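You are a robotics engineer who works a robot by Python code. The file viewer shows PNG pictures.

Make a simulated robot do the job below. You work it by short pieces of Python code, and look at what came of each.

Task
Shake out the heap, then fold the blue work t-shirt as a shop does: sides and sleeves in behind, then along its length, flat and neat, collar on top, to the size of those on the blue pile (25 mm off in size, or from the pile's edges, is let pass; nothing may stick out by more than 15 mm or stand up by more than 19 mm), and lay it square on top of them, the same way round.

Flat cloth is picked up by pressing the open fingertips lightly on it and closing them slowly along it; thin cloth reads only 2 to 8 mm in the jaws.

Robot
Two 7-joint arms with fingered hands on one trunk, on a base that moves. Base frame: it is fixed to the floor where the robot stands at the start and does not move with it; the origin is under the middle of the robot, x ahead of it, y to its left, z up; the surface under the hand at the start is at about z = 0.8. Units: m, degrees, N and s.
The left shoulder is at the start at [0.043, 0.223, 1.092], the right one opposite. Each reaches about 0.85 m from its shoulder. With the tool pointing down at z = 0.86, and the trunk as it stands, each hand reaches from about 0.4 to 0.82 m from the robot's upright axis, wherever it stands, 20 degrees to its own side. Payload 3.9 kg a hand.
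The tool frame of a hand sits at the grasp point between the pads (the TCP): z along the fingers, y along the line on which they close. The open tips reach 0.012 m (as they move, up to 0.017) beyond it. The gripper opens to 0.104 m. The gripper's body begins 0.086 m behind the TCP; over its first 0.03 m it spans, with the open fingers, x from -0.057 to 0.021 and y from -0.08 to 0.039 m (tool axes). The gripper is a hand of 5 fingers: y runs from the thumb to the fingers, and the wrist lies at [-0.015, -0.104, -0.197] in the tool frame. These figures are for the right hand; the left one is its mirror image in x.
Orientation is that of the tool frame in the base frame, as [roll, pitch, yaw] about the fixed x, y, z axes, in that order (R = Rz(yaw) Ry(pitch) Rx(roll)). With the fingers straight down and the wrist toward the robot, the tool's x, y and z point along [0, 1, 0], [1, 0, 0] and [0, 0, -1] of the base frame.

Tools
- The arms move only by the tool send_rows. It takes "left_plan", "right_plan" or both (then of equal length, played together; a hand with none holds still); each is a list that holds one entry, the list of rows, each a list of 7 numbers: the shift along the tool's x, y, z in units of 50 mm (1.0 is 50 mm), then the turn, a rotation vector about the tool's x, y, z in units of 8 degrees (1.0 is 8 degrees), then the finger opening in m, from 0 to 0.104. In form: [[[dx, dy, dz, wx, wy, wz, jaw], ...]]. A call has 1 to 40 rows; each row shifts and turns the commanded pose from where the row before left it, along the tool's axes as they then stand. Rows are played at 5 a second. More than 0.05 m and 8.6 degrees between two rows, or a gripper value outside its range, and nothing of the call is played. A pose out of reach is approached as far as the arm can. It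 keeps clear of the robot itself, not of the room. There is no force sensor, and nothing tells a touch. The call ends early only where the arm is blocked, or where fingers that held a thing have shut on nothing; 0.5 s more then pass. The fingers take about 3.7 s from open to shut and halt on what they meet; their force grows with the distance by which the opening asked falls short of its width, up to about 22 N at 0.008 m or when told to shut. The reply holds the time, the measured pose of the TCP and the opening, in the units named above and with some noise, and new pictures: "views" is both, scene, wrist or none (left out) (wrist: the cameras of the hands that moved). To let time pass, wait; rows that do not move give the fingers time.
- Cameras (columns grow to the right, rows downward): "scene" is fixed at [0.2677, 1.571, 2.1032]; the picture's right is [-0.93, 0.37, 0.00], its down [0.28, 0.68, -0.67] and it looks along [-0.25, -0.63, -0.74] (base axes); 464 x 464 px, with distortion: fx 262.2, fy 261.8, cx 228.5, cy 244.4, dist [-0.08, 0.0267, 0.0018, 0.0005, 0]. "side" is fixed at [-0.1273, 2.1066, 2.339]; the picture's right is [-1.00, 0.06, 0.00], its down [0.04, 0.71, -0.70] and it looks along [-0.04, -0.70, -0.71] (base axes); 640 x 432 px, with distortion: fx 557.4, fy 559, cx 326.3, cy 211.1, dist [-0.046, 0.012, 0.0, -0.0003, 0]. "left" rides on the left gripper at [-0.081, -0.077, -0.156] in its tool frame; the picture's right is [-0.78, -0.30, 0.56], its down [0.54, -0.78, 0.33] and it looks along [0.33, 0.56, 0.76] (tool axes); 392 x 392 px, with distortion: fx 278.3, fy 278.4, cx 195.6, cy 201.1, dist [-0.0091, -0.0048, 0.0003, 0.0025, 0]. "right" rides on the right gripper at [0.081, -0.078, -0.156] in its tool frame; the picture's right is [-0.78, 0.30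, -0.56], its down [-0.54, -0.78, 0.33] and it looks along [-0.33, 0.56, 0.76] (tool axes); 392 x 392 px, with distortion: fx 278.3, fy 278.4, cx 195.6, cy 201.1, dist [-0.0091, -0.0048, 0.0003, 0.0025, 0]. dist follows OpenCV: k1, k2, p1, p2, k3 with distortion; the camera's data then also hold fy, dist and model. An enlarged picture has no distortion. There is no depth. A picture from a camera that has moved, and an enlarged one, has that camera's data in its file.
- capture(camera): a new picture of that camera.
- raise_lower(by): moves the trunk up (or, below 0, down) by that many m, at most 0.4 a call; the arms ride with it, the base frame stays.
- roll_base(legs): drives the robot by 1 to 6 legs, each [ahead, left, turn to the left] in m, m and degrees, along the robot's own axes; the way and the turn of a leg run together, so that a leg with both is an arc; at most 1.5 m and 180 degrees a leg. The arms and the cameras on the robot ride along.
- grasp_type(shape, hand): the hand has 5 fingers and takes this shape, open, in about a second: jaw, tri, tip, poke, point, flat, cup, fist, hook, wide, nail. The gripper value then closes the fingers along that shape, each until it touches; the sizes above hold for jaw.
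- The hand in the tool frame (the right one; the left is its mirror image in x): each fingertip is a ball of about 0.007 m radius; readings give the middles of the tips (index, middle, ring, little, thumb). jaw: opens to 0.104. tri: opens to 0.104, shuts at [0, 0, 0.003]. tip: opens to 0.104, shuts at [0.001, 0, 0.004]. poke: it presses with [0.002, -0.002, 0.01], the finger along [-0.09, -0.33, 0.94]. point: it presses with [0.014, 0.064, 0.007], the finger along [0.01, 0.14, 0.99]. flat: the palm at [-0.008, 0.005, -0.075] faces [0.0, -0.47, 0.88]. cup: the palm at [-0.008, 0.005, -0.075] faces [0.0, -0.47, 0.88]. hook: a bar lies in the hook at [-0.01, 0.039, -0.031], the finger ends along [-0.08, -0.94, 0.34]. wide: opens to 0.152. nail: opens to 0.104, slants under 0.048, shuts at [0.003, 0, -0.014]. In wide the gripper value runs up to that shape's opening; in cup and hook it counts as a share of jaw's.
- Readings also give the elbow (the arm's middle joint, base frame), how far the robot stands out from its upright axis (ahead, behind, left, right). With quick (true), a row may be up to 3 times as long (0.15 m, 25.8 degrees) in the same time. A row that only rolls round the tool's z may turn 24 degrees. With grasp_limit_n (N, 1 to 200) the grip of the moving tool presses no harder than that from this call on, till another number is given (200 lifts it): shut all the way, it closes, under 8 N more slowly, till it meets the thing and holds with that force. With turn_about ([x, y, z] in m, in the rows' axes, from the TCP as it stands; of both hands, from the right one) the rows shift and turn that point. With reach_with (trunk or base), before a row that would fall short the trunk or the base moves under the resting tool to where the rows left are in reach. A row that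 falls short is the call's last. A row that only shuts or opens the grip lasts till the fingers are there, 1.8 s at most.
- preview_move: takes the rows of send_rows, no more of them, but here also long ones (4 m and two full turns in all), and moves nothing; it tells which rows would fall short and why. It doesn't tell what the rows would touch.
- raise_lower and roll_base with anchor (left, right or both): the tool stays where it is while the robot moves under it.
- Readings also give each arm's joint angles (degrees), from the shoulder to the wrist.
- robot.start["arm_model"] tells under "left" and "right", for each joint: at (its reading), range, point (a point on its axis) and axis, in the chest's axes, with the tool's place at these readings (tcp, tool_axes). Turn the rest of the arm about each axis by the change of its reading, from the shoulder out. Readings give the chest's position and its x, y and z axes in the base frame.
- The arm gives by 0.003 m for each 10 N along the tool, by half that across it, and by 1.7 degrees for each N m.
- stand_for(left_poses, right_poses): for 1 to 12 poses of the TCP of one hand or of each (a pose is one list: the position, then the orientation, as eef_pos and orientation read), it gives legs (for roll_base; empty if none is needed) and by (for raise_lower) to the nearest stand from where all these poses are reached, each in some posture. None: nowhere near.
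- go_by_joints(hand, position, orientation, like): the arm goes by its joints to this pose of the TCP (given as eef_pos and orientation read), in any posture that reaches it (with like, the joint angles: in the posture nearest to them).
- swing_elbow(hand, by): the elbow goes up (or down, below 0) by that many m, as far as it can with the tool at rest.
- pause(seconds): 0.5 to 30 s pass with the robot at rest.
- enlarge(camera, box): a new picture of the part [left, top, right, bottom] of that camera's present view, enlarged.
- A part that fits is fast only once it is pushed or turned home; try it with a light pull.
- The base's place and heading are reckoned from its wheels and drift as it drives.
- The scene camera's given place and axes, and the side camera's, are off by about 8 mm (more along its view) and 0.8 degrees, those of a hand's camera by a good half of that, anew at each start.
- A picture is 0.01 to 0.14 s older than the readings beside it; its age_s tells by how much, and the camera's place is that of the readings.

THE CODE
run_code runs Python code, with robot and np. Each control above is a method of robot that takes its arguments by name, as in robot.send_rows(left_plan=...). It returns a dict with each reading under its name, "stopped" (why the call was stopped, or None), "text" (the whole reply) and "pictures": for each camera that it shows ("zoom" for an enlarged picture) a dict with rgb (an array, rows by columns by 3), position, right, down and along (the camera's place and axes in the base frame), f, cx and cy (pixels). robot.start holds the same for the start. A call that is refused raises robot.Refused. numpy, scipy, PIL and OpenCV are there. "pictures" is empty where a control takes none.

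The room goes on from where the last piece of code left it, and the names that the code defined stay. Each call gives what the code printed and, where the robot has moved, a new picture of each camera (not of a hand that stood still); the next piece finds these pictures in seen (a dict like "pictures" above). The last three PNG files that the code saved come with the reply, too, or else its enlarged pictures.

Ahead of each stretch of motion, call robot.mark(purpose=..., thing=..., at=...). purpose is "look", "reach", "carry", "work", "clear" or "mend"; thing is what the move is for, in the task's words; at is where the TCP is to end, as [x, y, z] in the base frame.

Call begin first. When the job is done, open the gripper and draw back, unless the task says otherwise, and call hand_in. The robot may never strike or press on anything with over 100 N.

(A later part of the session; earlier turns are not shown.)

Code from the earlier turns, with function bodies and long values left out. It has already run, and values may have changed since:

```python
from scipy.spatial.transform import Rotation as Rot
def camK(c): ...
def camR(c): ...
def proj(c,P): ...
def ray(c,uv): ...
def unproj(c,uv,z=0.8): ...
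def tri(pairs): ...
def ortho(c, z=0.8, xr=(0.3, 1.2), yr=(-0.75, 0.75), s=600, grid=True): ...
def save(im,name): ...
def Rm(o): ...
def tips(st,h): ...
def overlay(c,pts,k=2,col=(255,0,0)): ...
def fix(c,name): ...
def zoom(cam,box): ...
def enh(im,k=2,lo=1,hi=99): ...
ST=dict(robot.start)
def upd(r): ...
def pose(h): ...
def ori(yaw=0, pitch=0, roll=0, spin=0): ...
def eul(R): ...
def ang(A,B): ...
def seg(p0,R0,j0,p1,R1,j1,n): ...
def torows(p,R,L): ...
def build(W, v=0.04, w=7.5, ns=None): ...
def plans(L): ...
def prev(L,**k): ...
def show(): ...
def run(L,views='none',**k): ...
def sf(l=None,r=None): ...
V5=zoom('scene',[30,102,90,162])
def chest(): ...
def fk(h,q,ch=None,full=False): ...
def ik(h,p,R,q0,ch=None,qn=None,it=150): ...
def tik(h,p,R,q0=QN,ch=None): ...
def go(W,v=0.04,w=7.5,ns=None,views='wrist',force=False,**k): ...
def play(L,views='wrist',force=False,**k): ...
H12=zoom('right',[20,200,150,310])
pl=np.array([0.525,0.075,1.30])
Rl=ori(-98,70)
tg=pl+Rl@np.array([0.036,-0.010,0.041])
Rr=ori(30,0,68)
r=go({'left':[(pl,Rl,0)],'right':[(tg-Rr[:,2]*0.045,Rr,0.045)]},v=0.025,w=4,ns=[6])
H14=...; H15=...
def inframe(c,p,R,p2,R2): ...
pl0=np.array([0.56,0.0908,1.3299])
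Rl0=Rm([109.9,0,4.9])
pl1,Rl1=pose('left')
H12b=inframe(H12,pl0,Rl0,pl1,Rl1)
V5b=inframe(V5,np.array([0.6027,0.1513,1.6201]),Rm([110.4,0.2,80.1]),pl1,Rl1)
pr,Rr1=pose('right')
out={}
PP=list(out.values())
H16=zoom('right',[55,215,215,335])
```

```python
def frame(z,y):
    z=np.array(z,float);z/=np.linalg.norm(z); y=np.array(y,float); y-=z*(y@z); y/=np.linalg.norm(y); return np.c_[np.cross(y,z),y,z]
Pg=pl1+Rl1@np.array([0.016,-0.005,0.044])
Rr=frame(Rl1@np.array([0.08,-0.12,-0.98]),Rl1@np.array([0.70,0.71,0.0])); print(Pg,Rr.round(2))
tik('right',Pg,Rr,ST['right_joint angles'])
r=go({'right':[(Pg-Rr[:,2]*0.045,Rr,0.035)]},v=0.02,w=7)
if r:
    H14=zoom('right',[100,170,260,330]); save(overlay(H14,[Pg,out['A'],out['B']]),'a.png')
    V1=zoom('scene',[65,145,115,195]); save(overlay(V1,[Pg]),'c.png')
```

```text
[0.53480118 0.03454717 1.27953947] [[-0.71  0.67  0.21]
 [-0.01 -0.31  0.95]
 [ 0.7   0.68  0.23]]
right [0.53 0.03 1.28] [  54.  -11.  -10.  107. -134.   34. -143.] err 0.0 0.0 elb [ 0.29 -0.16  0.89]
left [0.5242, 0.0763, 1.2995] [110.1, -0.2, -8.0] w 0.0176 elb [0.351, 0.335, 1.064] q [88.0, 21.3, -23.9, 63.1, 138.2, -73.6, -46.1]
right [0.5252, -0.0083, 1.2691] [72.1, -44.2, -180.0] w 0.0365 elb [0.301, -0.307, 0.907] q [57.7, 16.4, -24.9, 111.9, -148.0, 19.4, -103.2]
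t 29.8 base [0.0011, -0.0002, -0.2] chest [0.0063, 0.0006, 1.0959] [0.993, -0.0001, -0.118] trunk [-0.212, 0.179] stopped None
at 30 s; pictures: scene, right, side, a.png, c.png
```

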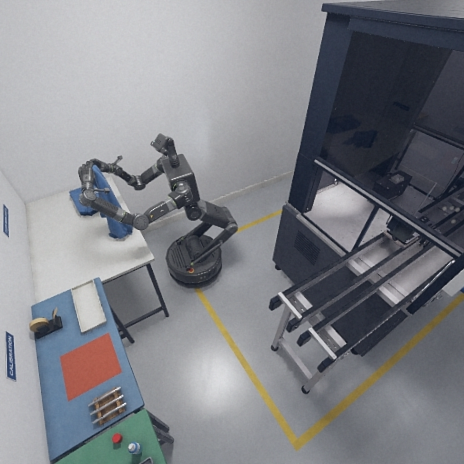

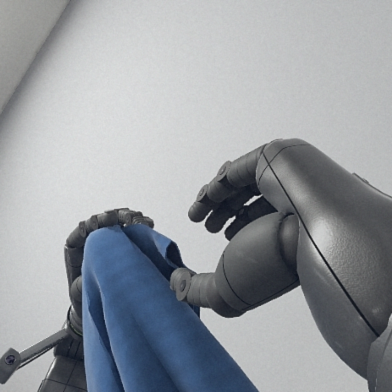

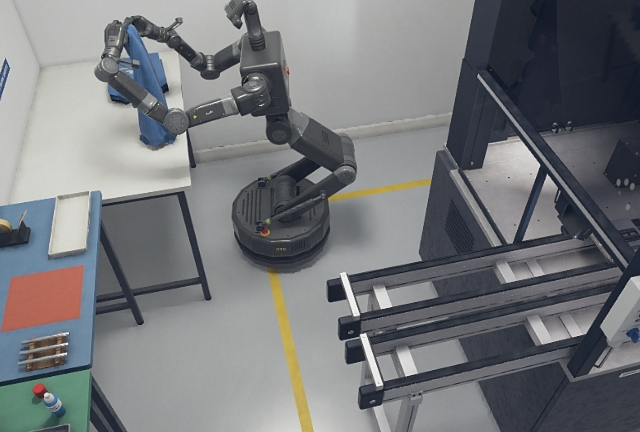

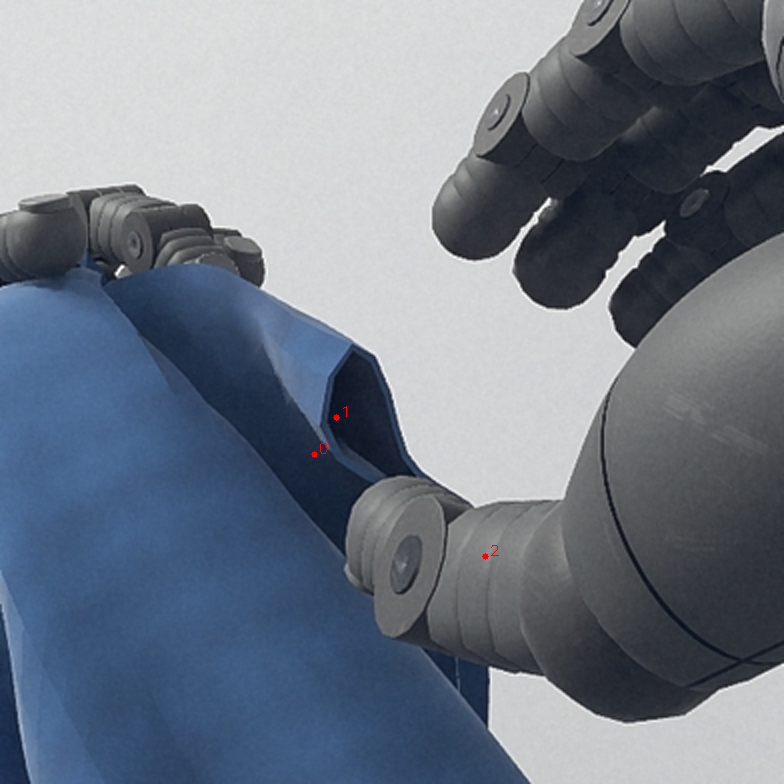

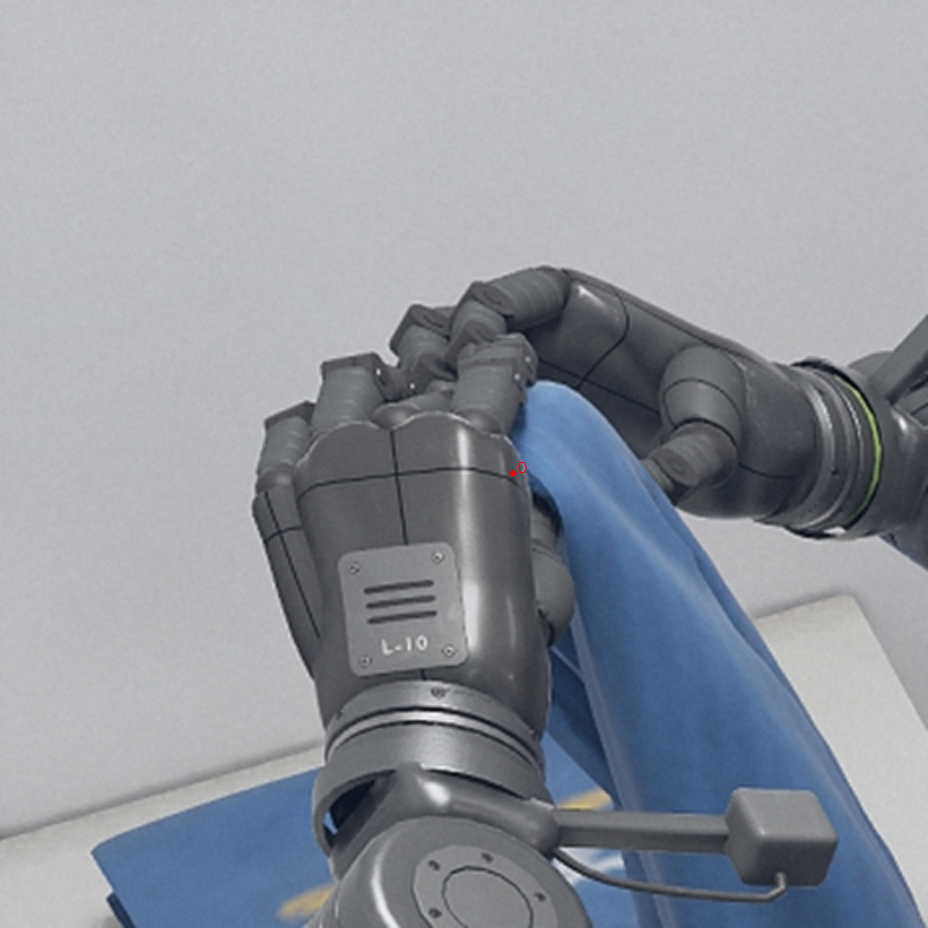

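```python
Pg2=Pg+Rr@np.array([-0.002,0.007,-0.002])
r=go({'right':[(Pg2-Rr[:,2]*0.025,Rr,0.035),(Pg2,Rr,0.035),(None,None,0.0),(None,None,0.0)]},v=0.012,ns=[2,2,1,2])
print(ST['right_fingertips'])
H14=zoom('right',[100,170,260,330]); save(enh(H14['rgb']),'a.png')
```

```text
left [0.5244, 0.0764, 1.2993] [110.1, -0.2, -8.0] w 0.0176 elb [0.351, 0.335, 1.063] q [88.0, 21.3, -23.9, 63.2, 138.2, -73.6, -46.1]
right [0.5403, 0.0314, 1.2824] [71.2, -44.7, -179.2] w 0.0 elb [0.316, -0.253, 0.912] q [60.0, 6.8, -24.5, 106.4, -149.1, 21.5, -109.1]
t 34.7 base [0.0011, -0.0002, -0.2] chest [0.0065, 0.0007, 1.0958] [0.993, -0.0001, -0.1183] trunk [-0.212, 0.179] stopped None
[[0.0073, 0.0031, 0.0046], [-0.0098, 0.004, 0.0048], [-0.0278, 0.0004, 0.0004], [-0.0429, 0.0021, -0.0126], [0.0001, -0.007, 0.0037]]
at 35 s; pictures: scene, right, side, a.png
```

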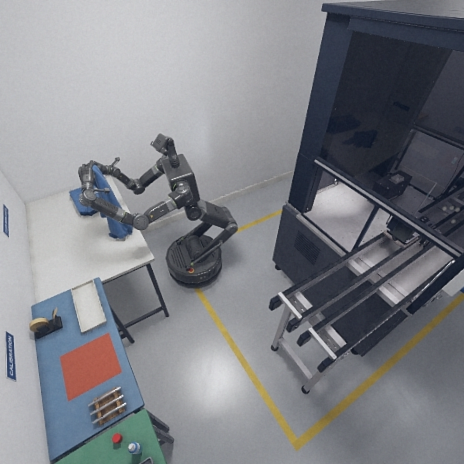

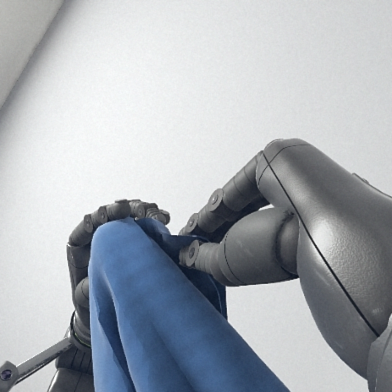

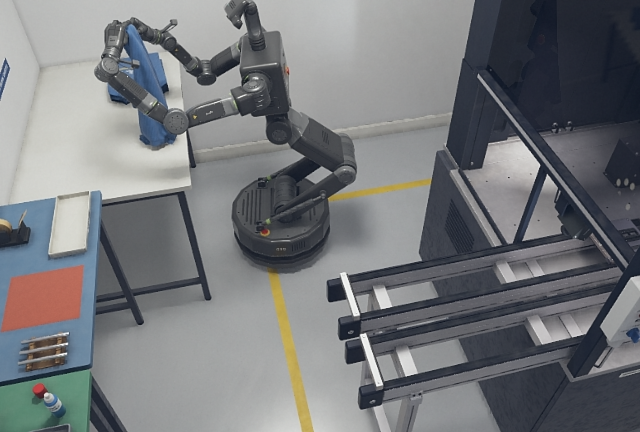

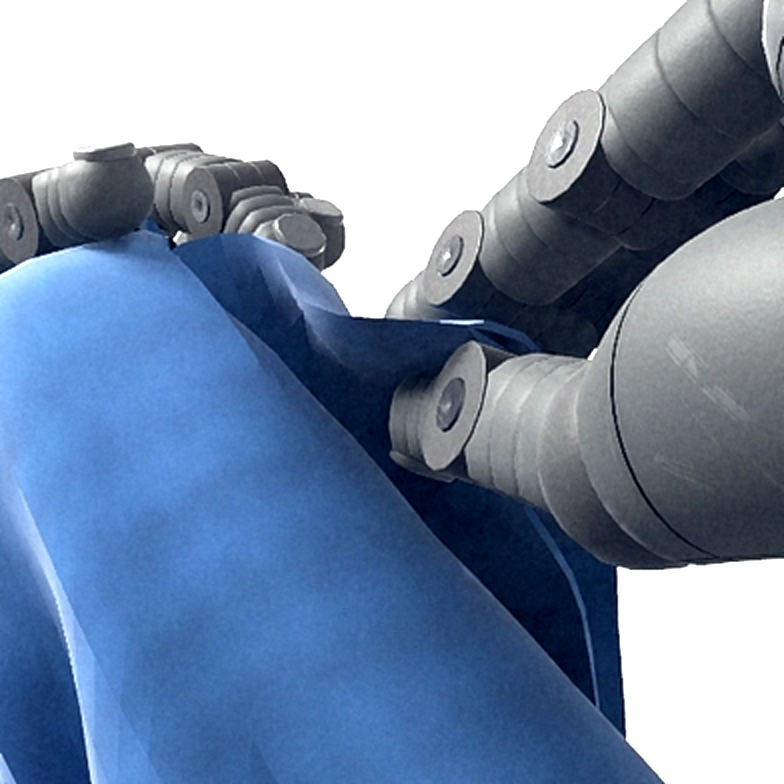

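```python
qr=ST['right_joint angles']
for a in[(85,60,0),(70,50,20),(60,40,30),(45,40,30)]:
    print(a,end=' '); tik('right',(0.52,0.05,1.48),ori(*a),[100,10,-30,70,40,-50,20])
def chb(x,y,hd,dz=0):
    Q=Rot.from_euler('z',hd,degrees=True).as_matrix(); c,C=chest()
    return Q@np.array([0.006,0,1.096+dz])+np.array([x,y,0]),Q@np.array([[0.993,0,0.118],[0,1,0],[-0.118,0,0.993]])
def TP(u,v,z=0.8): return np.array([0.336+0.176*u+0.984*v,0.412-0.984*u+0.176*v,z])
for b in[(0.2,0.05,-15),(0.2,0.05,0)]:
  ch=chb(*b); print(b)
  for nm,h,p,R in[('start','right',TP(0.5,0.14,1.36),ori(70,60)),('end','right',TP(0.04,0.14,0.84),ori(80,30)),('end','right',TP(0.04,0.14,0.84),ori(80,0)),
     ('start','left',TP(0.5,0.54,1.36),ori(-30,70)),('start','left',TP(0.5,0.54,1.36),ori(-50,80)),('end','left',TP(0.04,0.54,0.84),ori(-50,30)),('end','left',TP(0.04,0.54,0.84),ori(-20,30))]:
    print(nm,end=' '); tik(h,p,R,ch=ch)
# blue table height
Zs2=zoom('side',[0,150,200,290]); Zc2=zoom('scene',[15,255,135,375]); save(Zs2['rgb'],'a.png'); save(Zc2['rgb'],'b.png')
```

```text
(85, 60, 0) right [0.52 0.05 1.48] [122.  -5.   2.  31.  86. -78. -34.] err 0.0 0.0 elb [ 0.33 -0.19  1.25]
(70, 50, 20) right [0.52 0.05 1.48] [123.  -3.  -9.  39.  76. -77.  -1.] err 0.0 0.0 elb [ 0.33 -0.2   1.26]
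(60, 40, 30) right [0.52 0.05 1.48] [131.  -4. -10.  28.  71. -82.   8.] err 0.0 0.0 elb [ 0.3  -0.2   1.29]
(45, 40, 30) right [0.52 0.05 1.48] [126.  -1. -20.  49.  62. -81.  30.] err 0.0 0.0 elb [ 0.32 -0.21  1.27]
(0.2, 0.05, -15)
start right [ 0.56 -0.06  1.36] [ 93.  25. -23. 102. 107. -57.   1.] err 0.0 0.0 elb [ 0.44 -0.38  1.09]
end right [0.48 0.4  0.84] [ 67. -22. -96.  85.  36. -31.  28.] err 0.027 2.3 elb [ 0.47 -0.11  0.94]
end right [0.48 0.4  0.84] [ 80. -22. -91.  73.  64. -59.  17.] err 0.178 15.9 elb [ 0.49 -0.11  1.  ]
start left [0.96 0.02 1.36] [107.  31. -61.  70.  30. -29.  46.] err 0.0 0.0 elb [0.61 0.33 1.15]
start left [0.96 0.02 1.36] [ 93.  22. -28.  58.  94. -25. -38.] err 0.0 0.0 elb [0.63 0.28 1.09]
end left [0.87 0.47 0.84] [ 46.  59. -11.  39. 117. -74. -83.] err 0.0 0.0 elb [0.49 0.49 0.97]
end left [0.87 0.47 0.84] [ 13.  53.  19.  78.  83. -45. -38.] err 0.0 0.0 elb [0.41 0.5  0.9 ]
(0.2, 0.05, 0)
start right [ 0.56 -0.06  1.36] [ 92.  44. -17. 111. 106. -58.  11.] err 0.0 0.0 elb [ 0.49 -0.4   1.09]
end right [0.48 0.4  0.84] [ 67. -12. -91.  94.  23. -38.  42.] err 0.0 0.0 elb [ 0.52 -0.09  0.93]
end right [0.48 0.4  0.84] [ 85. -22. -91.  76.  63. -58.  27.] err 0.051 4.6 elb [ 0.53 -0.03  1.03]
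start left [0.96 0.02 1.36] [112.   8. -66.  47.  41. -16.  39.] err 0.0 0.0 elb [0.56 0.3  1.19]
start left [0.96 0.02 1.36] [104.  -5. -13.  24. 110. -33. -75.] err 0.0 0.0 elb [0.56 0.24 1.15]
end left [0.87 0.47 0.84] [ 76.  36. -32.  13. 110. -77. -92.] err 0.009 0.3 elb [0.5  0.46 1.01]
end left [0.87 0.47 0.84] [ 52.  54. -38.  66.  99. -31. -41.] err 0.0 0.0 elb [0.4  0.53 0.96]
at 35 s; pictures: a.png, b.png
```

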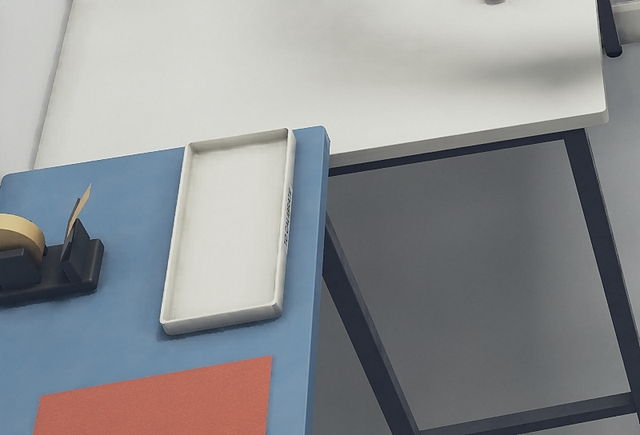

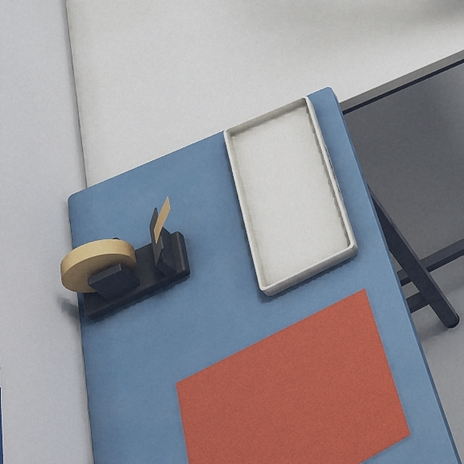

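```python
def UV(P):
    P=np.atleast_2d(P); d=P[:,:2]-np.array([0.336,0.412]); return np.c_[d@np.array([0.176,-0.984]),d@np.array([0.984,0.176]),P[:,2]]
for k,a,b in[('bench near',(325,127),(330,88)),('bench far',(2,176),(69,196)),('tray near',(291,129),(307,98)),('tray far',(187,145),(225,131)),('tape',(91,183),(170,196))]:
    P,e=tri([(Zs2,a),(Zc2,b)]); print(k,P.round(3),UV(P).round(3),e)
print(UV(np.array([[0.7067,-0.17,0.85],[0.7775,-0.187,0.85],[0.862,-0.495,0.85],[0.603,-0.567,0.85],[0.57,-0.219,0.85],[1.236,-0.55,0.8],[1.031,0.526,0.8]])).round(3))
```

```text
bench near [0.669 0.476 0.845] [[-0.004  0.339  0.845]] [array([ 1.1, -0.9]), array([-0.6,  1. ])]
bench far [1.043 0.541 0.846] [[-0.002  0.719  0.846]] [array([ 4.5, -1.8]), array([-3.3,  2.8])]
tray near [0.695 0.508 0.874] [[-0.031  0.37   0.874]] [array([ 1.4, -1.1]), array([-0.8,  1.3])]
tray far [0.817 0.525 0.871] [[-0.027  0.493  0.871]] [array([ 2.8, -1.9]), array([-1.7,  2.2])]
tape [0.834 0.702 0.983] [[-0.198  0.541  0.983]] [array([ 3.7, -1.9]), array([-2.6,  2.6])]
[[0.638 0.262 0.85 ]
 [0.667 0.329 0.85 ]
 [0.985 0.358 0.85 ]
 [1.01  0.09  0.85 ]
 [0.662 0.119 0.85 ]
 [1.105 0.716 0.8  ]
 [0.01  0.704 0.8  ]]
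at 35 s; pictures: none, as the robot has not moved
```

```python
robot.mark(purpose='clear',thing='blue work t-shirt (left hand lets go)',at=[0.55,0.26,1.24])
r=go({'left':[(None,None,0.05),((0.535,0.13,1.31),ori(-92,55),0.06),((0.55,0.26,1.25),ori(-70,45),0.07)]},v=[0.04,0.015,0.035])
q0=np.array(ST['right_joint angles'])
for tgt in [((0.52,0.03,1.48),ori(65,50,20)),((0.54,0.03,1.40),ori(70,70,20))]:
    q=tik('right',*tgt,[100,10,-30,70,40,-50,20])
    for t in np.linspace(0,1,11):
        P,O=fk('right',q0+(q-q0)*t); print(P.round(3),O[:,2].round(2),O[:,1].round(2))
```

```text
left [0.5501, 0.2599, 1.2497] [135.3, 0.3, 19.8] w 0.0679 elb [0.279, 0.451, 1.1] q [94.4, 45.9, -30.9, 64.3, 122.8, -82.8, -38.6]
right [0.5407, 0.031, 1.2821] [71.3, -44.7, -179.3] w 0.0 elb [0.316, -0.255, 0.912] q [59.9, 7.0, -24.5, 106.3, -148.9, 21.3, -109.1]
t 38.6 base [0.0011, -0.0002, -0.2] chest [0.006, 0.0013, 1.0963] [0.9931, -0.0002, -0.1174] trunk [-0.212, 0.179] stopped None
right [0.52 0.03 1.48] [121.   1. -12.  47.  75. -77.   6.] err 0.0 0.0 elb [ 0.34 -0.22  1.24]
[0.539 0.03  1.283] [0.21 0.95 0.23] [ 0.67 -0.31  0.67]
[0.518 0.005 1.359] [-0.11  0.82  0.56] [ 0.86 -0.2   0.46]
[ 0.517 -0.05   1.428] [-0.28  0.47  0.84] [0.96 0.06 0.29]
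[ 0.542 -0.117  1.477] [-0.22 -0.    0.98] [0.91 0.36 0.21]
[ 0.589 -0.175  1.499] [ 0.05 -0.42  0.91] [0.74 0.62 0.25]
[ 0.646 -0.204  1.496] [ 0.42 -0.64  0.64] [0.52 0.75 0.41]
[ 0.692 -0.193  1.478] [ 0.77 -0.58  0.26] [0.34 0.72 0.6 ]
[ 0.71  -0.147  1.458] [ 0.95 -0.27 -0.13] [0.27 0.59 0.76]
[ 0.687 -0.079  1.448] [ 0.89  0.16 -0.43] [0.32 0.45 0.84]
[ 0.621 -0.013  1.456] [ 0.59  0.57 -0.58] [0.43 0.39 0.81]
[0.52 0.03 1.48] [ 0.12  0.79 -0.6 ] [0.51 0.47 0.72]
right [0.54 0.03 1.4 ] [ 92.   6. -15.  81.  74. -55.  12.] err 0.0 0.0 elb [ 0.37 -0.25  1.09]
[0.539 0.03  1.283] [0.21 0.95 0.23] [ 0.67 -0.31  0.67]
[0.507 0.011 1.34 ] [-0.12  0.84  0.54] [ 0.88 -0.16  0.45]
[ 0.495 -0.032  1.391] [-0.29  0.5   0.81] [0.96 0.14 0.26]
[ 0.51  -0.086  1.428] [-0.24  0.08  0.97] [0.86 0.49 0.17]
[ 0.547 -0.132  1.445] [ 0.03 -0.3   0.95] [0.61 0.76 0.22]
[ 0.595 -0.154  1.442] [ 0.42 -0.48  0.77] [0.3  0.87 0.38]
[ 0.639 -0.146  1.427] [ 0.78 -0.41  0.47] [0.05 0.8  0.6 ]
[ 0.663 -0.111  1.407] [ 0.98 -0.11  0.15] [-0.06  0.58  0.81]
[ 0.654 -0.058  1.392] [ 0.95  0.3  -0.12] [0.01 0.34 0.94]
[ 0.612 -0.006  1.389] [ 0.66  0.69 -0.28] [0.2  0.2  0.96]
[0.54 0.03 1.4 ] [ 0.21  0.92 -0.32] [0.42 0.21 0.88]
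at 39 s; pictures: scene, left, side
```

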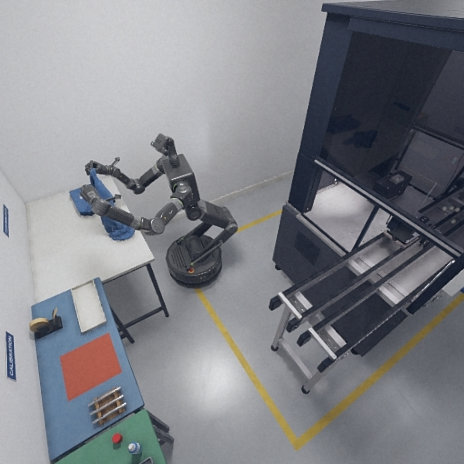

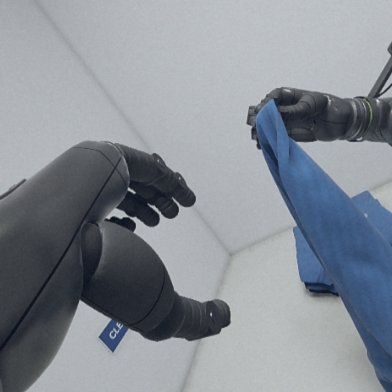

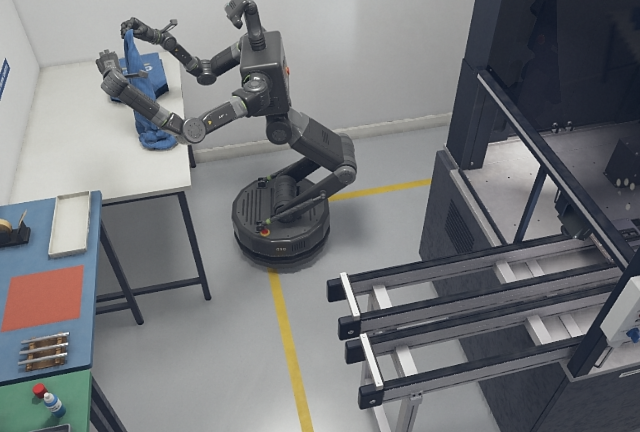

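```python
q0=np.array(ST['right_joint angles'])
for q in [np.array([85,8,-25,95,20,-25,65.]),np.array([80,8,-22,98,10,-20,75.]),np.array([88,8,-22,92,30,-35,55.])]:
    print(q)
    for t in np.linspace(0,1,6):
        P,O=fk('right',q0+(q-q0)*t); print('  ',P.round(3),O[:,2].round(2),O[:,1].round(2))
V1=zoom('scene',[70,150,160,250]); V2=zoom('side',[100,10,200,160]); save(enh(V1['rgb']),'a.png'); save(enh(V2['rgb']),'b.png')
```

```text
[ 85.   8. -25.  95.  20. -25.  65.]
   [0.539 0.03  1.283] [0.21 0.95 0.23] [ 0.67 -0.31  0.67]
   [ 0.488 -0.     1.366] [-0.28  0.59  0.76] [0.96 0.2  0.2 ]
   [ 0.498 -0.055  1.422] [-0.04 -0.06  1.  ] [0.48 0.87 0.08]
   [ 0.542 -0.072  1.44 ] [ 0.61 -0.2   0.77] [-0.3   0.84  0.45]
   [ 0.564 -0.039  1.441] [0.88 0.32 0.36] [-0.42  0.14  0.9 ]
   [0.542 0.007 1.449] [0.47 0.86 0.19] [ 0.28 -0.35  0.89]
[ 80.   8. -22.  98.  10. -20.  75.]
   [0.539 0.03  1.283] [0.21 0.95 0.23] [ 0.67 -0.31  0.67]
   [ 0.491 -0.002  1.36 ] [-0.26  0.59  0.76] [0.96 0.19 0.18]
   [ 0.5   -0.057  1.411] [-0.03 -0.05  1.  ] [0.47 0.88 0.06]
   [ 0.537 -0.077  1.427] [ 0.6  -0.18  0.78] [-0.32  0.84  0.44]
   [ 0.554 -0.054  1.432] [0.85 0.33 0.42] [-0.47  0.08  0.88]
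   [ 0.536 -0.024  1.446] [0.44 0.84 0.32] [ 0.25 -0.46  0.85]
[ 88.   8. -22.  92.  30. -35.  55.]
   [0.539 0.03  1.283] [0.21 0.95 0.23] [ 0.67 -0.31  0.67]
   [ 0.487 -0.011  1.376] [-0.29  0.56  0.77] [0.96 0.18 0.22]
   [ 0.505 -0.081  1.436] [-0.04 -0.14  0.99] [0.52 0.84 0.15]
   [ 0.563 -0.106  1.451] [ 0.64 -0.31  0.71] [-0.2   0.82  0.54]
   [ 0.595 -0.067  1.444] [0.94 0.24 0.26] [-0.29  0.14  0.94]
   [ 0.566 -0.005  1.446] [0.52 0.85 0.06] [ 0.37 -0.29  0.88]
at 39 s; pictures: a.png, b.png
```

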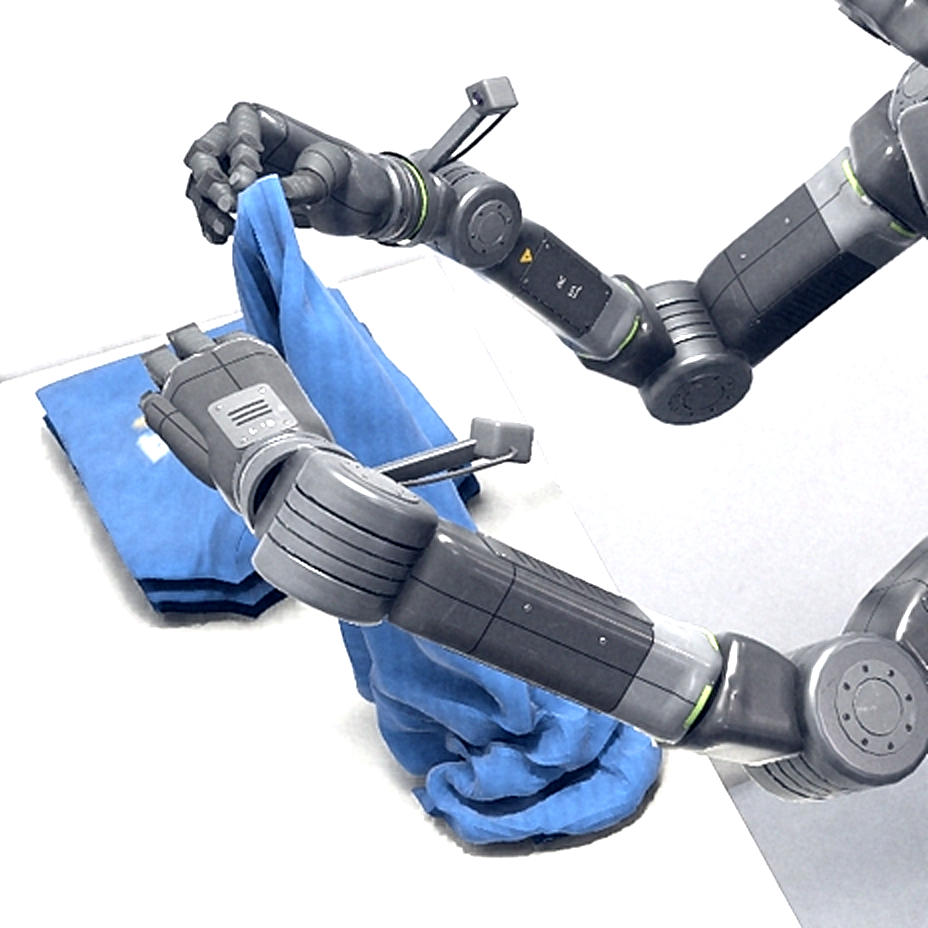

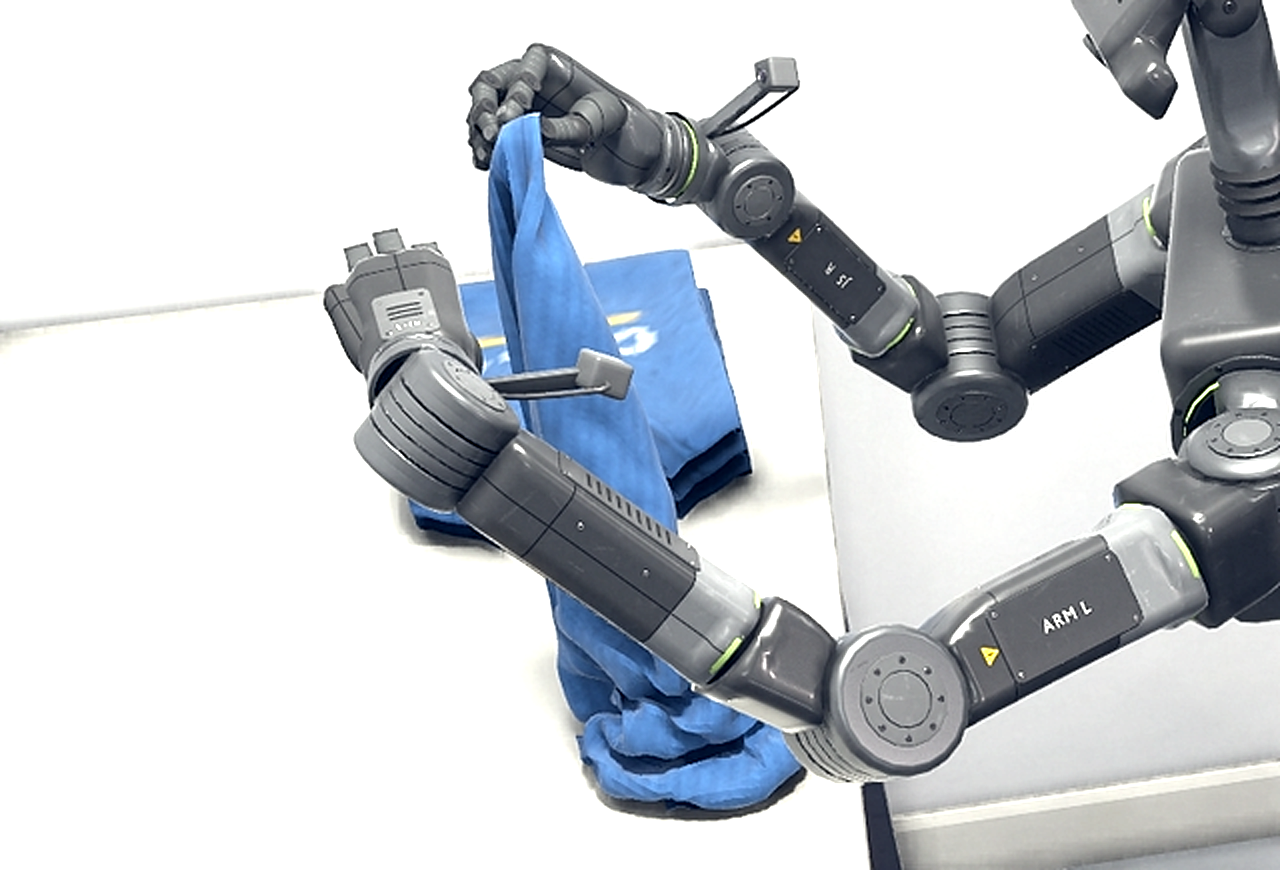

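```python
robot.mark(purpose='work',thing='blue work t-shirt (lift it free by the hem corner)',at=[0.53,0.02,1.55])
r=go({'right':[((0.55,0.02,1.38),ori(35,40,55),0),((0.53,0.02,1.55),ori(40,50,35),0)]},v=0.03,w=6)
if r:
    robot.pause(seconds=1.0)
    V1=zoom('scene',[40,110,160,240]); V2=zoom('side',[60,0,220,150]); A5=robot.capture(camera='left')['pictures']['left']
    save(enh(V1['rgb']),'a.png'); save(enh(V2['rgb']),'b.png'); save(enh(A5['rgb']),'c.png')
```

```text
left [0.5494, 0.2604, 1.2503] [135.2, 0.2, 19.9] w 0.0679 elb [0.278, 0.452, 1.102] q [94.1, 46.1, -31.3, 64.4, 123.2, -82.6, -38.9]
right [0.5283, 0.0205, 1.5505] [129.8, -34.8, 130.1] w 0.0 elb [0.292, -0.242, 1.306] q [133.9, 5.3, -34.4, 44.5, -112.1, 68.7, -140.0]
t 42.9 base [0.0011, -0.0002, -0.2] chest [0.0049, 0.0017, 1.0982] [0.9934, -0.0002, -0.1148] trunk [-0.212, 0.179] stopped None
at 44 s; pictures: scene, right, side, a.png, b.png, c.png
```

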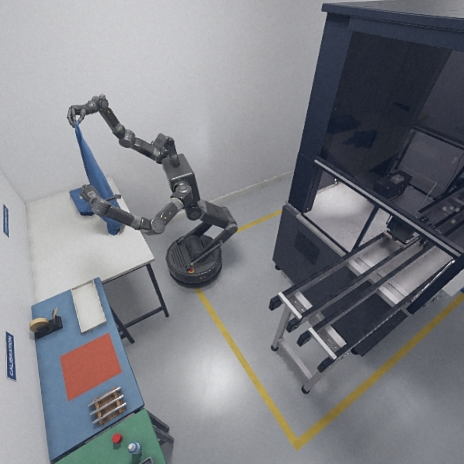

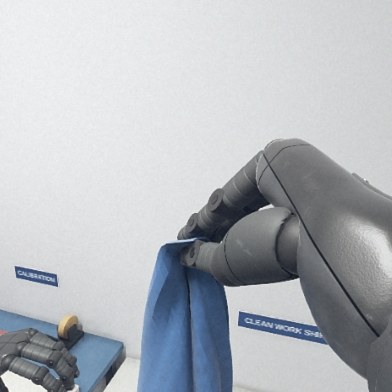

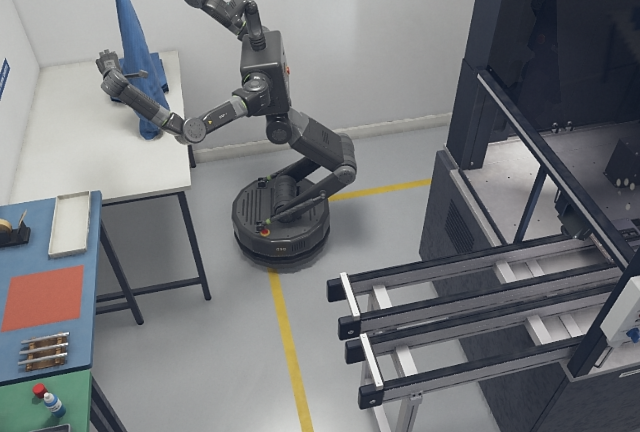

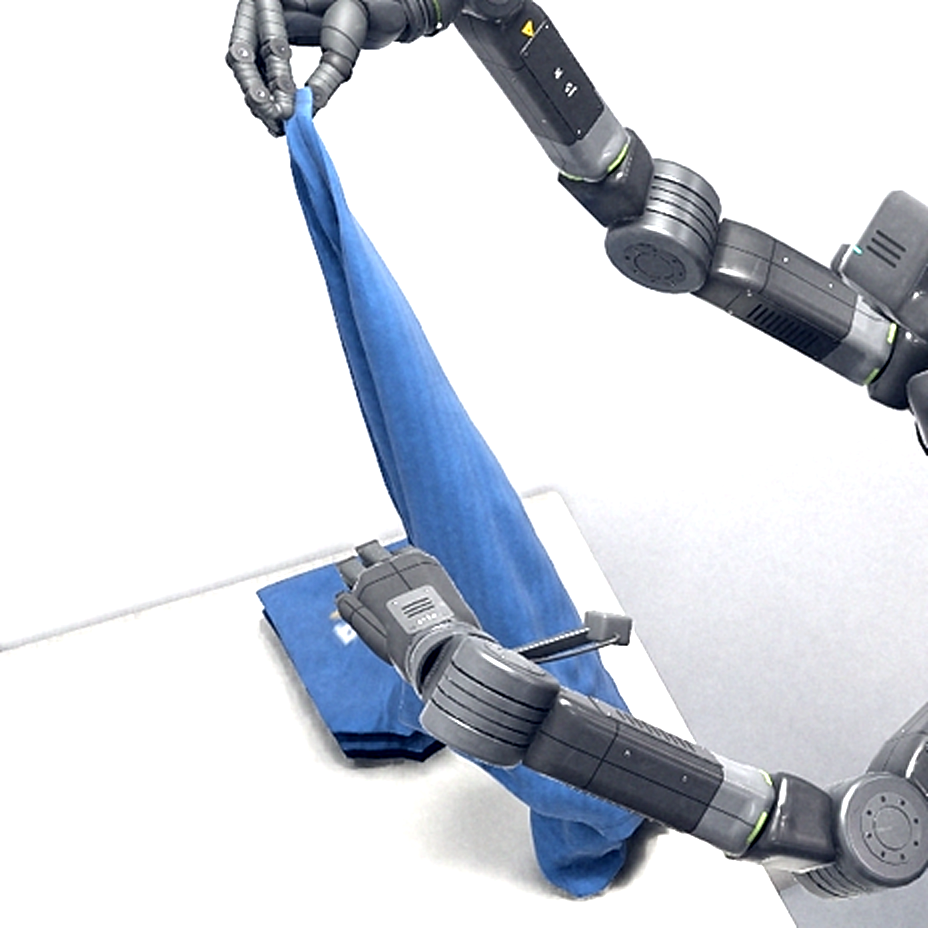

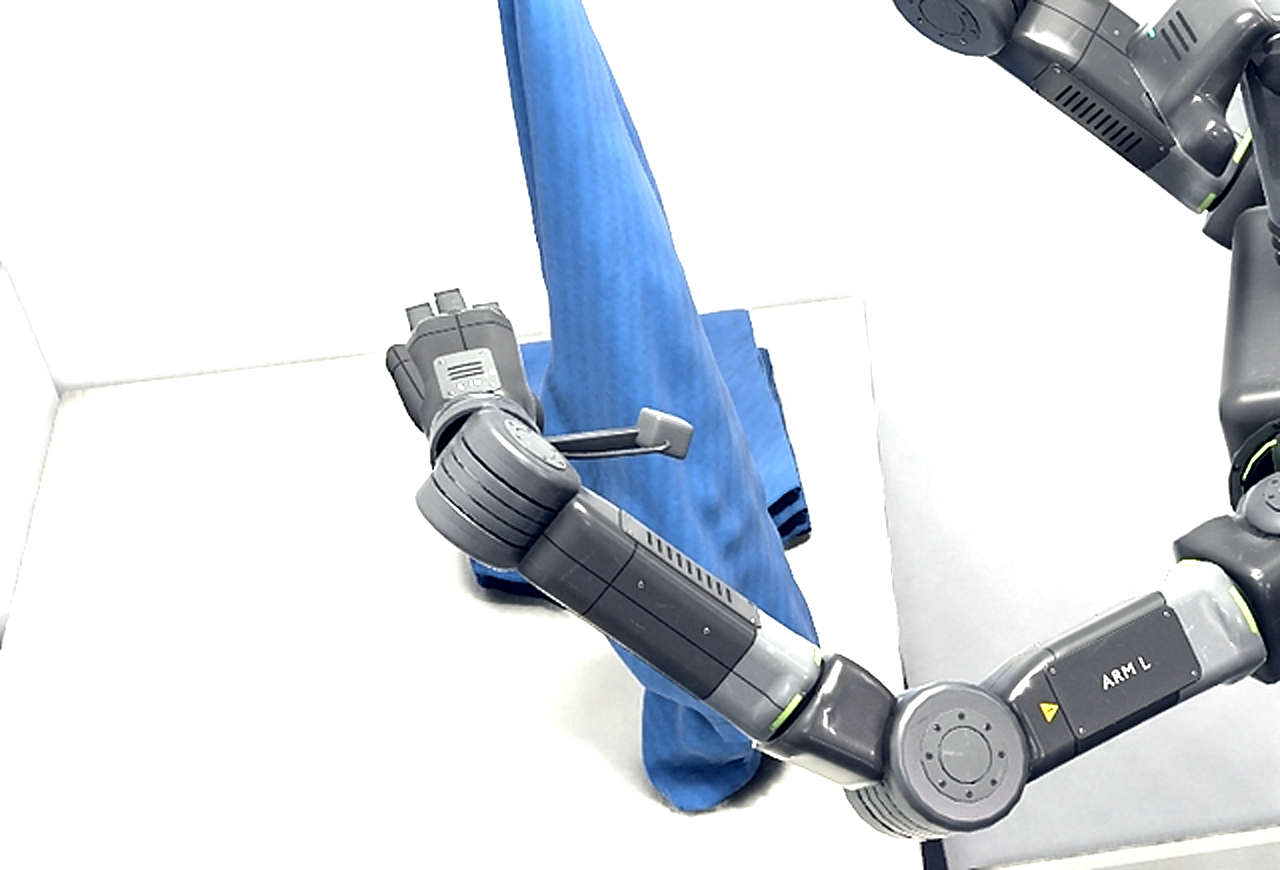

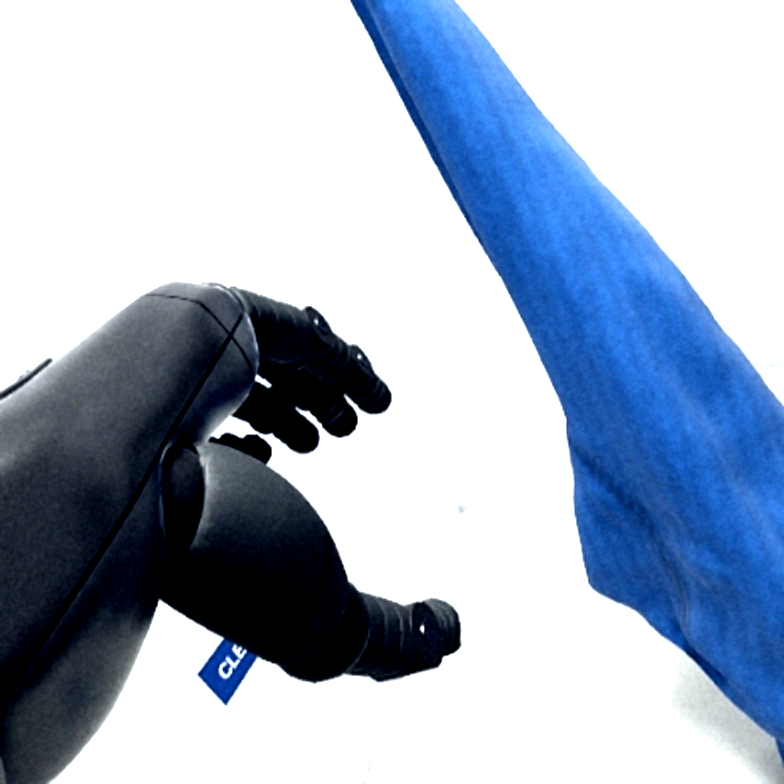

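```python
qr=ST['right_joint angles']; ql=ST['left_joint angles']
for p in[(0.5,0.0,1.65),(0.47,0.05,1.64),(0.47,0.1,1.62)]:
  for a in[(60,65,30),(70,70,20),(60,60,50),(80,75,0)]:
    t=robot.preview_move(**plans(build({'right':[(p,ori(*a),0)]})))['text'].split('\n')[0]
    print(a,end=' '); tik('right',p,ori(*a),qr); print('     ',t[:130], 'hem az',np.degrees(np.arctan2(-ori(*a)[1,0],-ori(*a)[0,0])).round())
for g in(-10,-25,-40):
    tik('left',(0.6,0.1,1.18),ori(g,0,-85),ql); tik('left',(0.55,0.05,1.18),ori(g,0,-85),ql)
```

```text
(60, 65, 30) right [0.5  0.   1.65] [ 151.   -2.  -22.    6.  -96.   60. -171.] err 0.01 3.9 elb [ 0.22 -0.21  1.37]
      right hand would fall short: row 3 (row 3: joint 7 at its end (1 is at the shoulder); short by 0.029 m and 5.0 degrees; the last p hem az -30.0
(70, 70, 20) right [0.5  0.   1.65] [ 147.   -1.  -14.    6.  -90.   60. -171.] err 0.016 21.9 elb [ 0.24 -0.21  1.36]
      right hand would fall short: row 4, 5 (row 4: joint 7 at its end (1 is at the shoulder); short by 0.015 m and 4.0 degrees; the las hem az -20.0
(60, 60, 50) right [0.5  0.   1.65] [ 151.   -1.  -23.    5.  -98.   65. -155.] err 0.023 1.0 elb [ 0.22 -0.21  1.37]
      right hand would fall short: row 2, 3 (row 2: the arm is stretched; short by 0.014 m and 3.0 degrees; the last pose is in reach wi hem az -30.0
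(80, 75, 0) right [0.5  0.   1.65] [ 143.   -1.    1.    5.  -83.   64. -171.] err 0.039 51.4 elb [ 0.26 -0.22  1.35]
      right hand would fall short: row 4, 5, 6, 7 (row 4: joint 7 at its end (1 is at the shoulder); short by 0.011 m and 5.0 degrees; t hem az -10.0
(60, 65, 30) right [0.47 0.05 1.64] [ 144.   -2.  -25.   26. -103.   59. -158.] err 0.0 0.0 elb [ 0.25 -0.2   1.35]
      every row is in reach hem az -30.0
(70, 70, 20) right [0.47 0.05 1.64] [ 141.   -2.  -19.   23.  -93.   56. -171.] err 0.005 7.9 elb [ 0.26 -0.2   1.34]
      right hand would fall short: row 5 (row 5: joint 7 at its end (1 is at the shoulder); short by 0.011 m and 3.0 degrees; another po hem az -20.0
(60, 60, 50) right [0.47 0.05 1.64] [ 154.   -6.  -22.    3.  -99.   63. -152.] err 0.004 0.2 elb [ 0.2  -0.18  1.38]
      right hand would fall short: row 3 (row 3: joint 4 at its end (1 is at the shoulder); short by 0.019 m and 4.0 degrees; the last p hem az -30.0
(80, 75, 0) right [0.47 0.05 1.64] [ 143.   -5.    1.    7.  -85.   60. -171.] err 0.03 48.7 elb [ 0.25 -0.2   1.35]
      right hand would fall short: row 5, 6, 7 (row 5: joint 7 at its end (1 is at the shoulder); short by 0.015 m and 7.0 degrees; the  hem az -10.0
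(60, 65, 30) right [0.47 0.1  1.62] [ 140.   -4.  -28.   34. -107.   55. -150.] err 0.0 0.0 elb [ 0.27 -0.19  1.33]
      every row is in reach hem az -30.0
(70, 70, 20) right [0.47 0.1  1.62] [ 136.   -5.  -21.   32.  -98.   52. -171.] err 0.0 0.7 elb [ 0.28 -0.18  1.32]
      every row is in reach hem az -20.0
(60, 60, 50) right [0.47 0.1  1.62] [ 145.   -7.  -26.   21. -104.   60. -139.] err 0.0 0.0 elb [ 0.25 -0.17  1.35]
      every row is in reach hem az -30.0
(80, 75, 0) right [0.47 0.1  1.62] [ 141.   -9.    1.    9.  -86.   57. -171.] err 0.031 49.1 elb [ 0.26 -0.17  1.34]
      right hand would fall short: row 5, 6, 7 (row 5: joint 7 at its end (1 is at the shoulder); short by 0.014 m and 6.0 degrees; the  hem az -10.0
left [0.6  0.1  1.18] [ 85.  44. -55.  81. 127. -42.  43.] err 0.0 0.0 elb [0.29 0.44 1.06]
left [0.55 0.05 1.18] [ 89.  48. -64.  97. 121. -30.  56.] err 0.0 0.0 elb [0.27 0.46 1.07]
left [0.6  0.1  1.18] [ 86.  33. -47.  62. 134. -65.  29.] err 0.0 0.0 elb [0.32 0.39 1.06]
left [0.55 0.05 1.18] [ 85.  39. -54.  81. 135. -51.  36.] err 0.0 0.0 elb [0.31 0.42 1.05]
left [0.6  0.1  1.18] [ 93.  19. -41.  31. 131. -92.  17.] err 0.0 0.0 elb [0.36 0.32 1.09]
left [0.55 0.05 1.18] [ 86.  28. -48.  61. 139. -73.  26.] err 0.0 0.0 elb [0.34 0.36 1.06]
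at 45 s; pictures: scene, side
```

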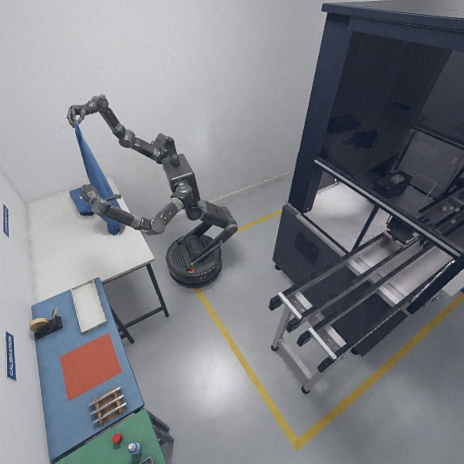

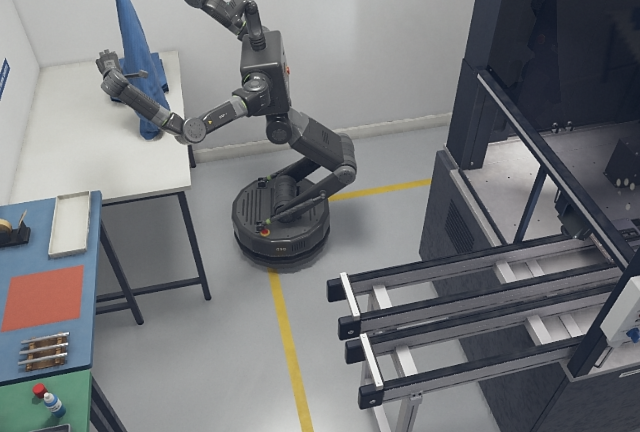

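```python
robot.mark(purpose='reach',thing='blue work t-shirt (second hem corner)',at=[0.56,0.06,1.16])
r=go({'right':[((0.475,0.06,1.635),ori(62,65,36),0)],'left':[((0.66,0.17,1.17),ori(-28,0,-85),0.06)]},v=0.03,w=6)
def views3(b1,b2,h='left',wait=1.0):
    global V1,V2,A5
    if wait: upd(robot.pause(seconds=wait))
    V1=zoom('scene',b1); V2=zoom('side',b2); A5=robot.capture(camera=h)['pictures'][h]
    save(enh(V1['rgb']),'a.png'); save(enh(V2['rgb']),'b.png'); save(enh(A5['rgb']),'c.png')
if r: views3([50,110,180,240],[70,0,230,150])
```

```text
NOT RUN: left hand would fall short: row 13, 14, 15 (row 13: the arm is stretched; short by 0.007 m and 3.0 degrees; the last pose is in reach with the trunk moved by -0.1 m; with reach_with the robot looks for a place from which the rows are in reach)
left fingertips at the last pose, as now bent (base frame): [[0.696, 0.145, 1.176], [0.696, 0.147, 1.159], [0.7, 0.151, 1.144], [0.704, 0.164, 1.13], [0.621, 0.187, 1.17]]
right fingertips at the last pose, as now bent (base frame): [[0.474, 0.066, 1.641], [0.486, 0.059, 1.631], [0.495, 0.048, 1.619], [0.505, 0.032, 1.615], [0.473, 0.061, 1.629]]
at 45 s; pictures: scene, side
```

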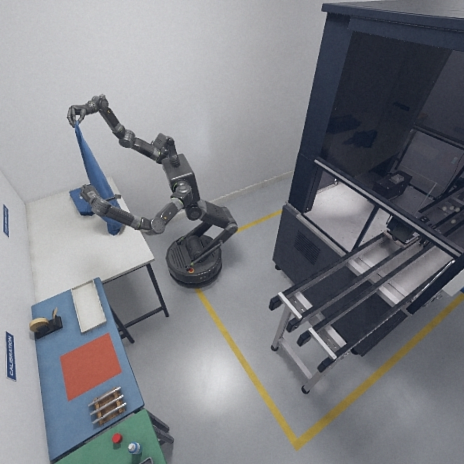

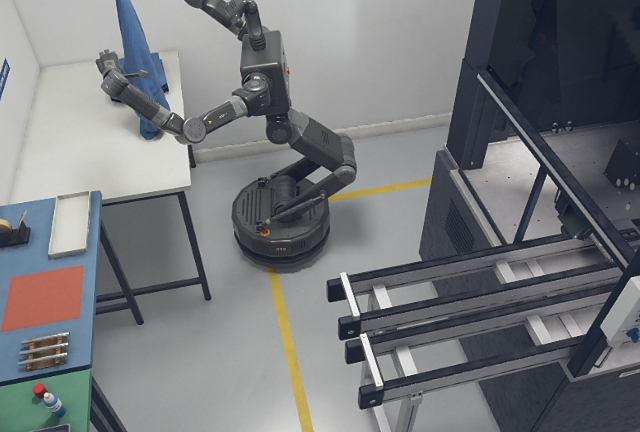

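```python
r=go({'right':[((0.47,0.04,1.635),ori(60,65,36),0)],'left':[((0.62,0.17,1.17),ori(-25,0,-85),0.06)]},v=0.03,w=6)
if r: views3([50,110,180,240],[70,0,230,150])
```

```text
left [0.6212, 0.1701, 1.1703] [178.8, 85.1, 64.0] w 0.0599 elb [0.325, 0.388, 1.063] q [87.7, 32.6, -41.7, 46.8, 132.3, -78.2, 22.4]
right [0.4693, 0.0401, 1.6362] [115.1, -36.1, 149.9] w 0.0 elb [0.258, -0.216, 1.34] q [142.7, 0.4, -26.7, 30.3, -103.4, 60.4, -149.0]
t 48.5 base [0.0011, -0.0002, -0.2] chest [0.0059, 0.0014, 1.0961] [0.9931, -0.0001, -0.1176] trunk [-0.212, 0.179] stopped None
at 50 s; pictures: scene, right, left, side, a.png, b.png, c.png
```

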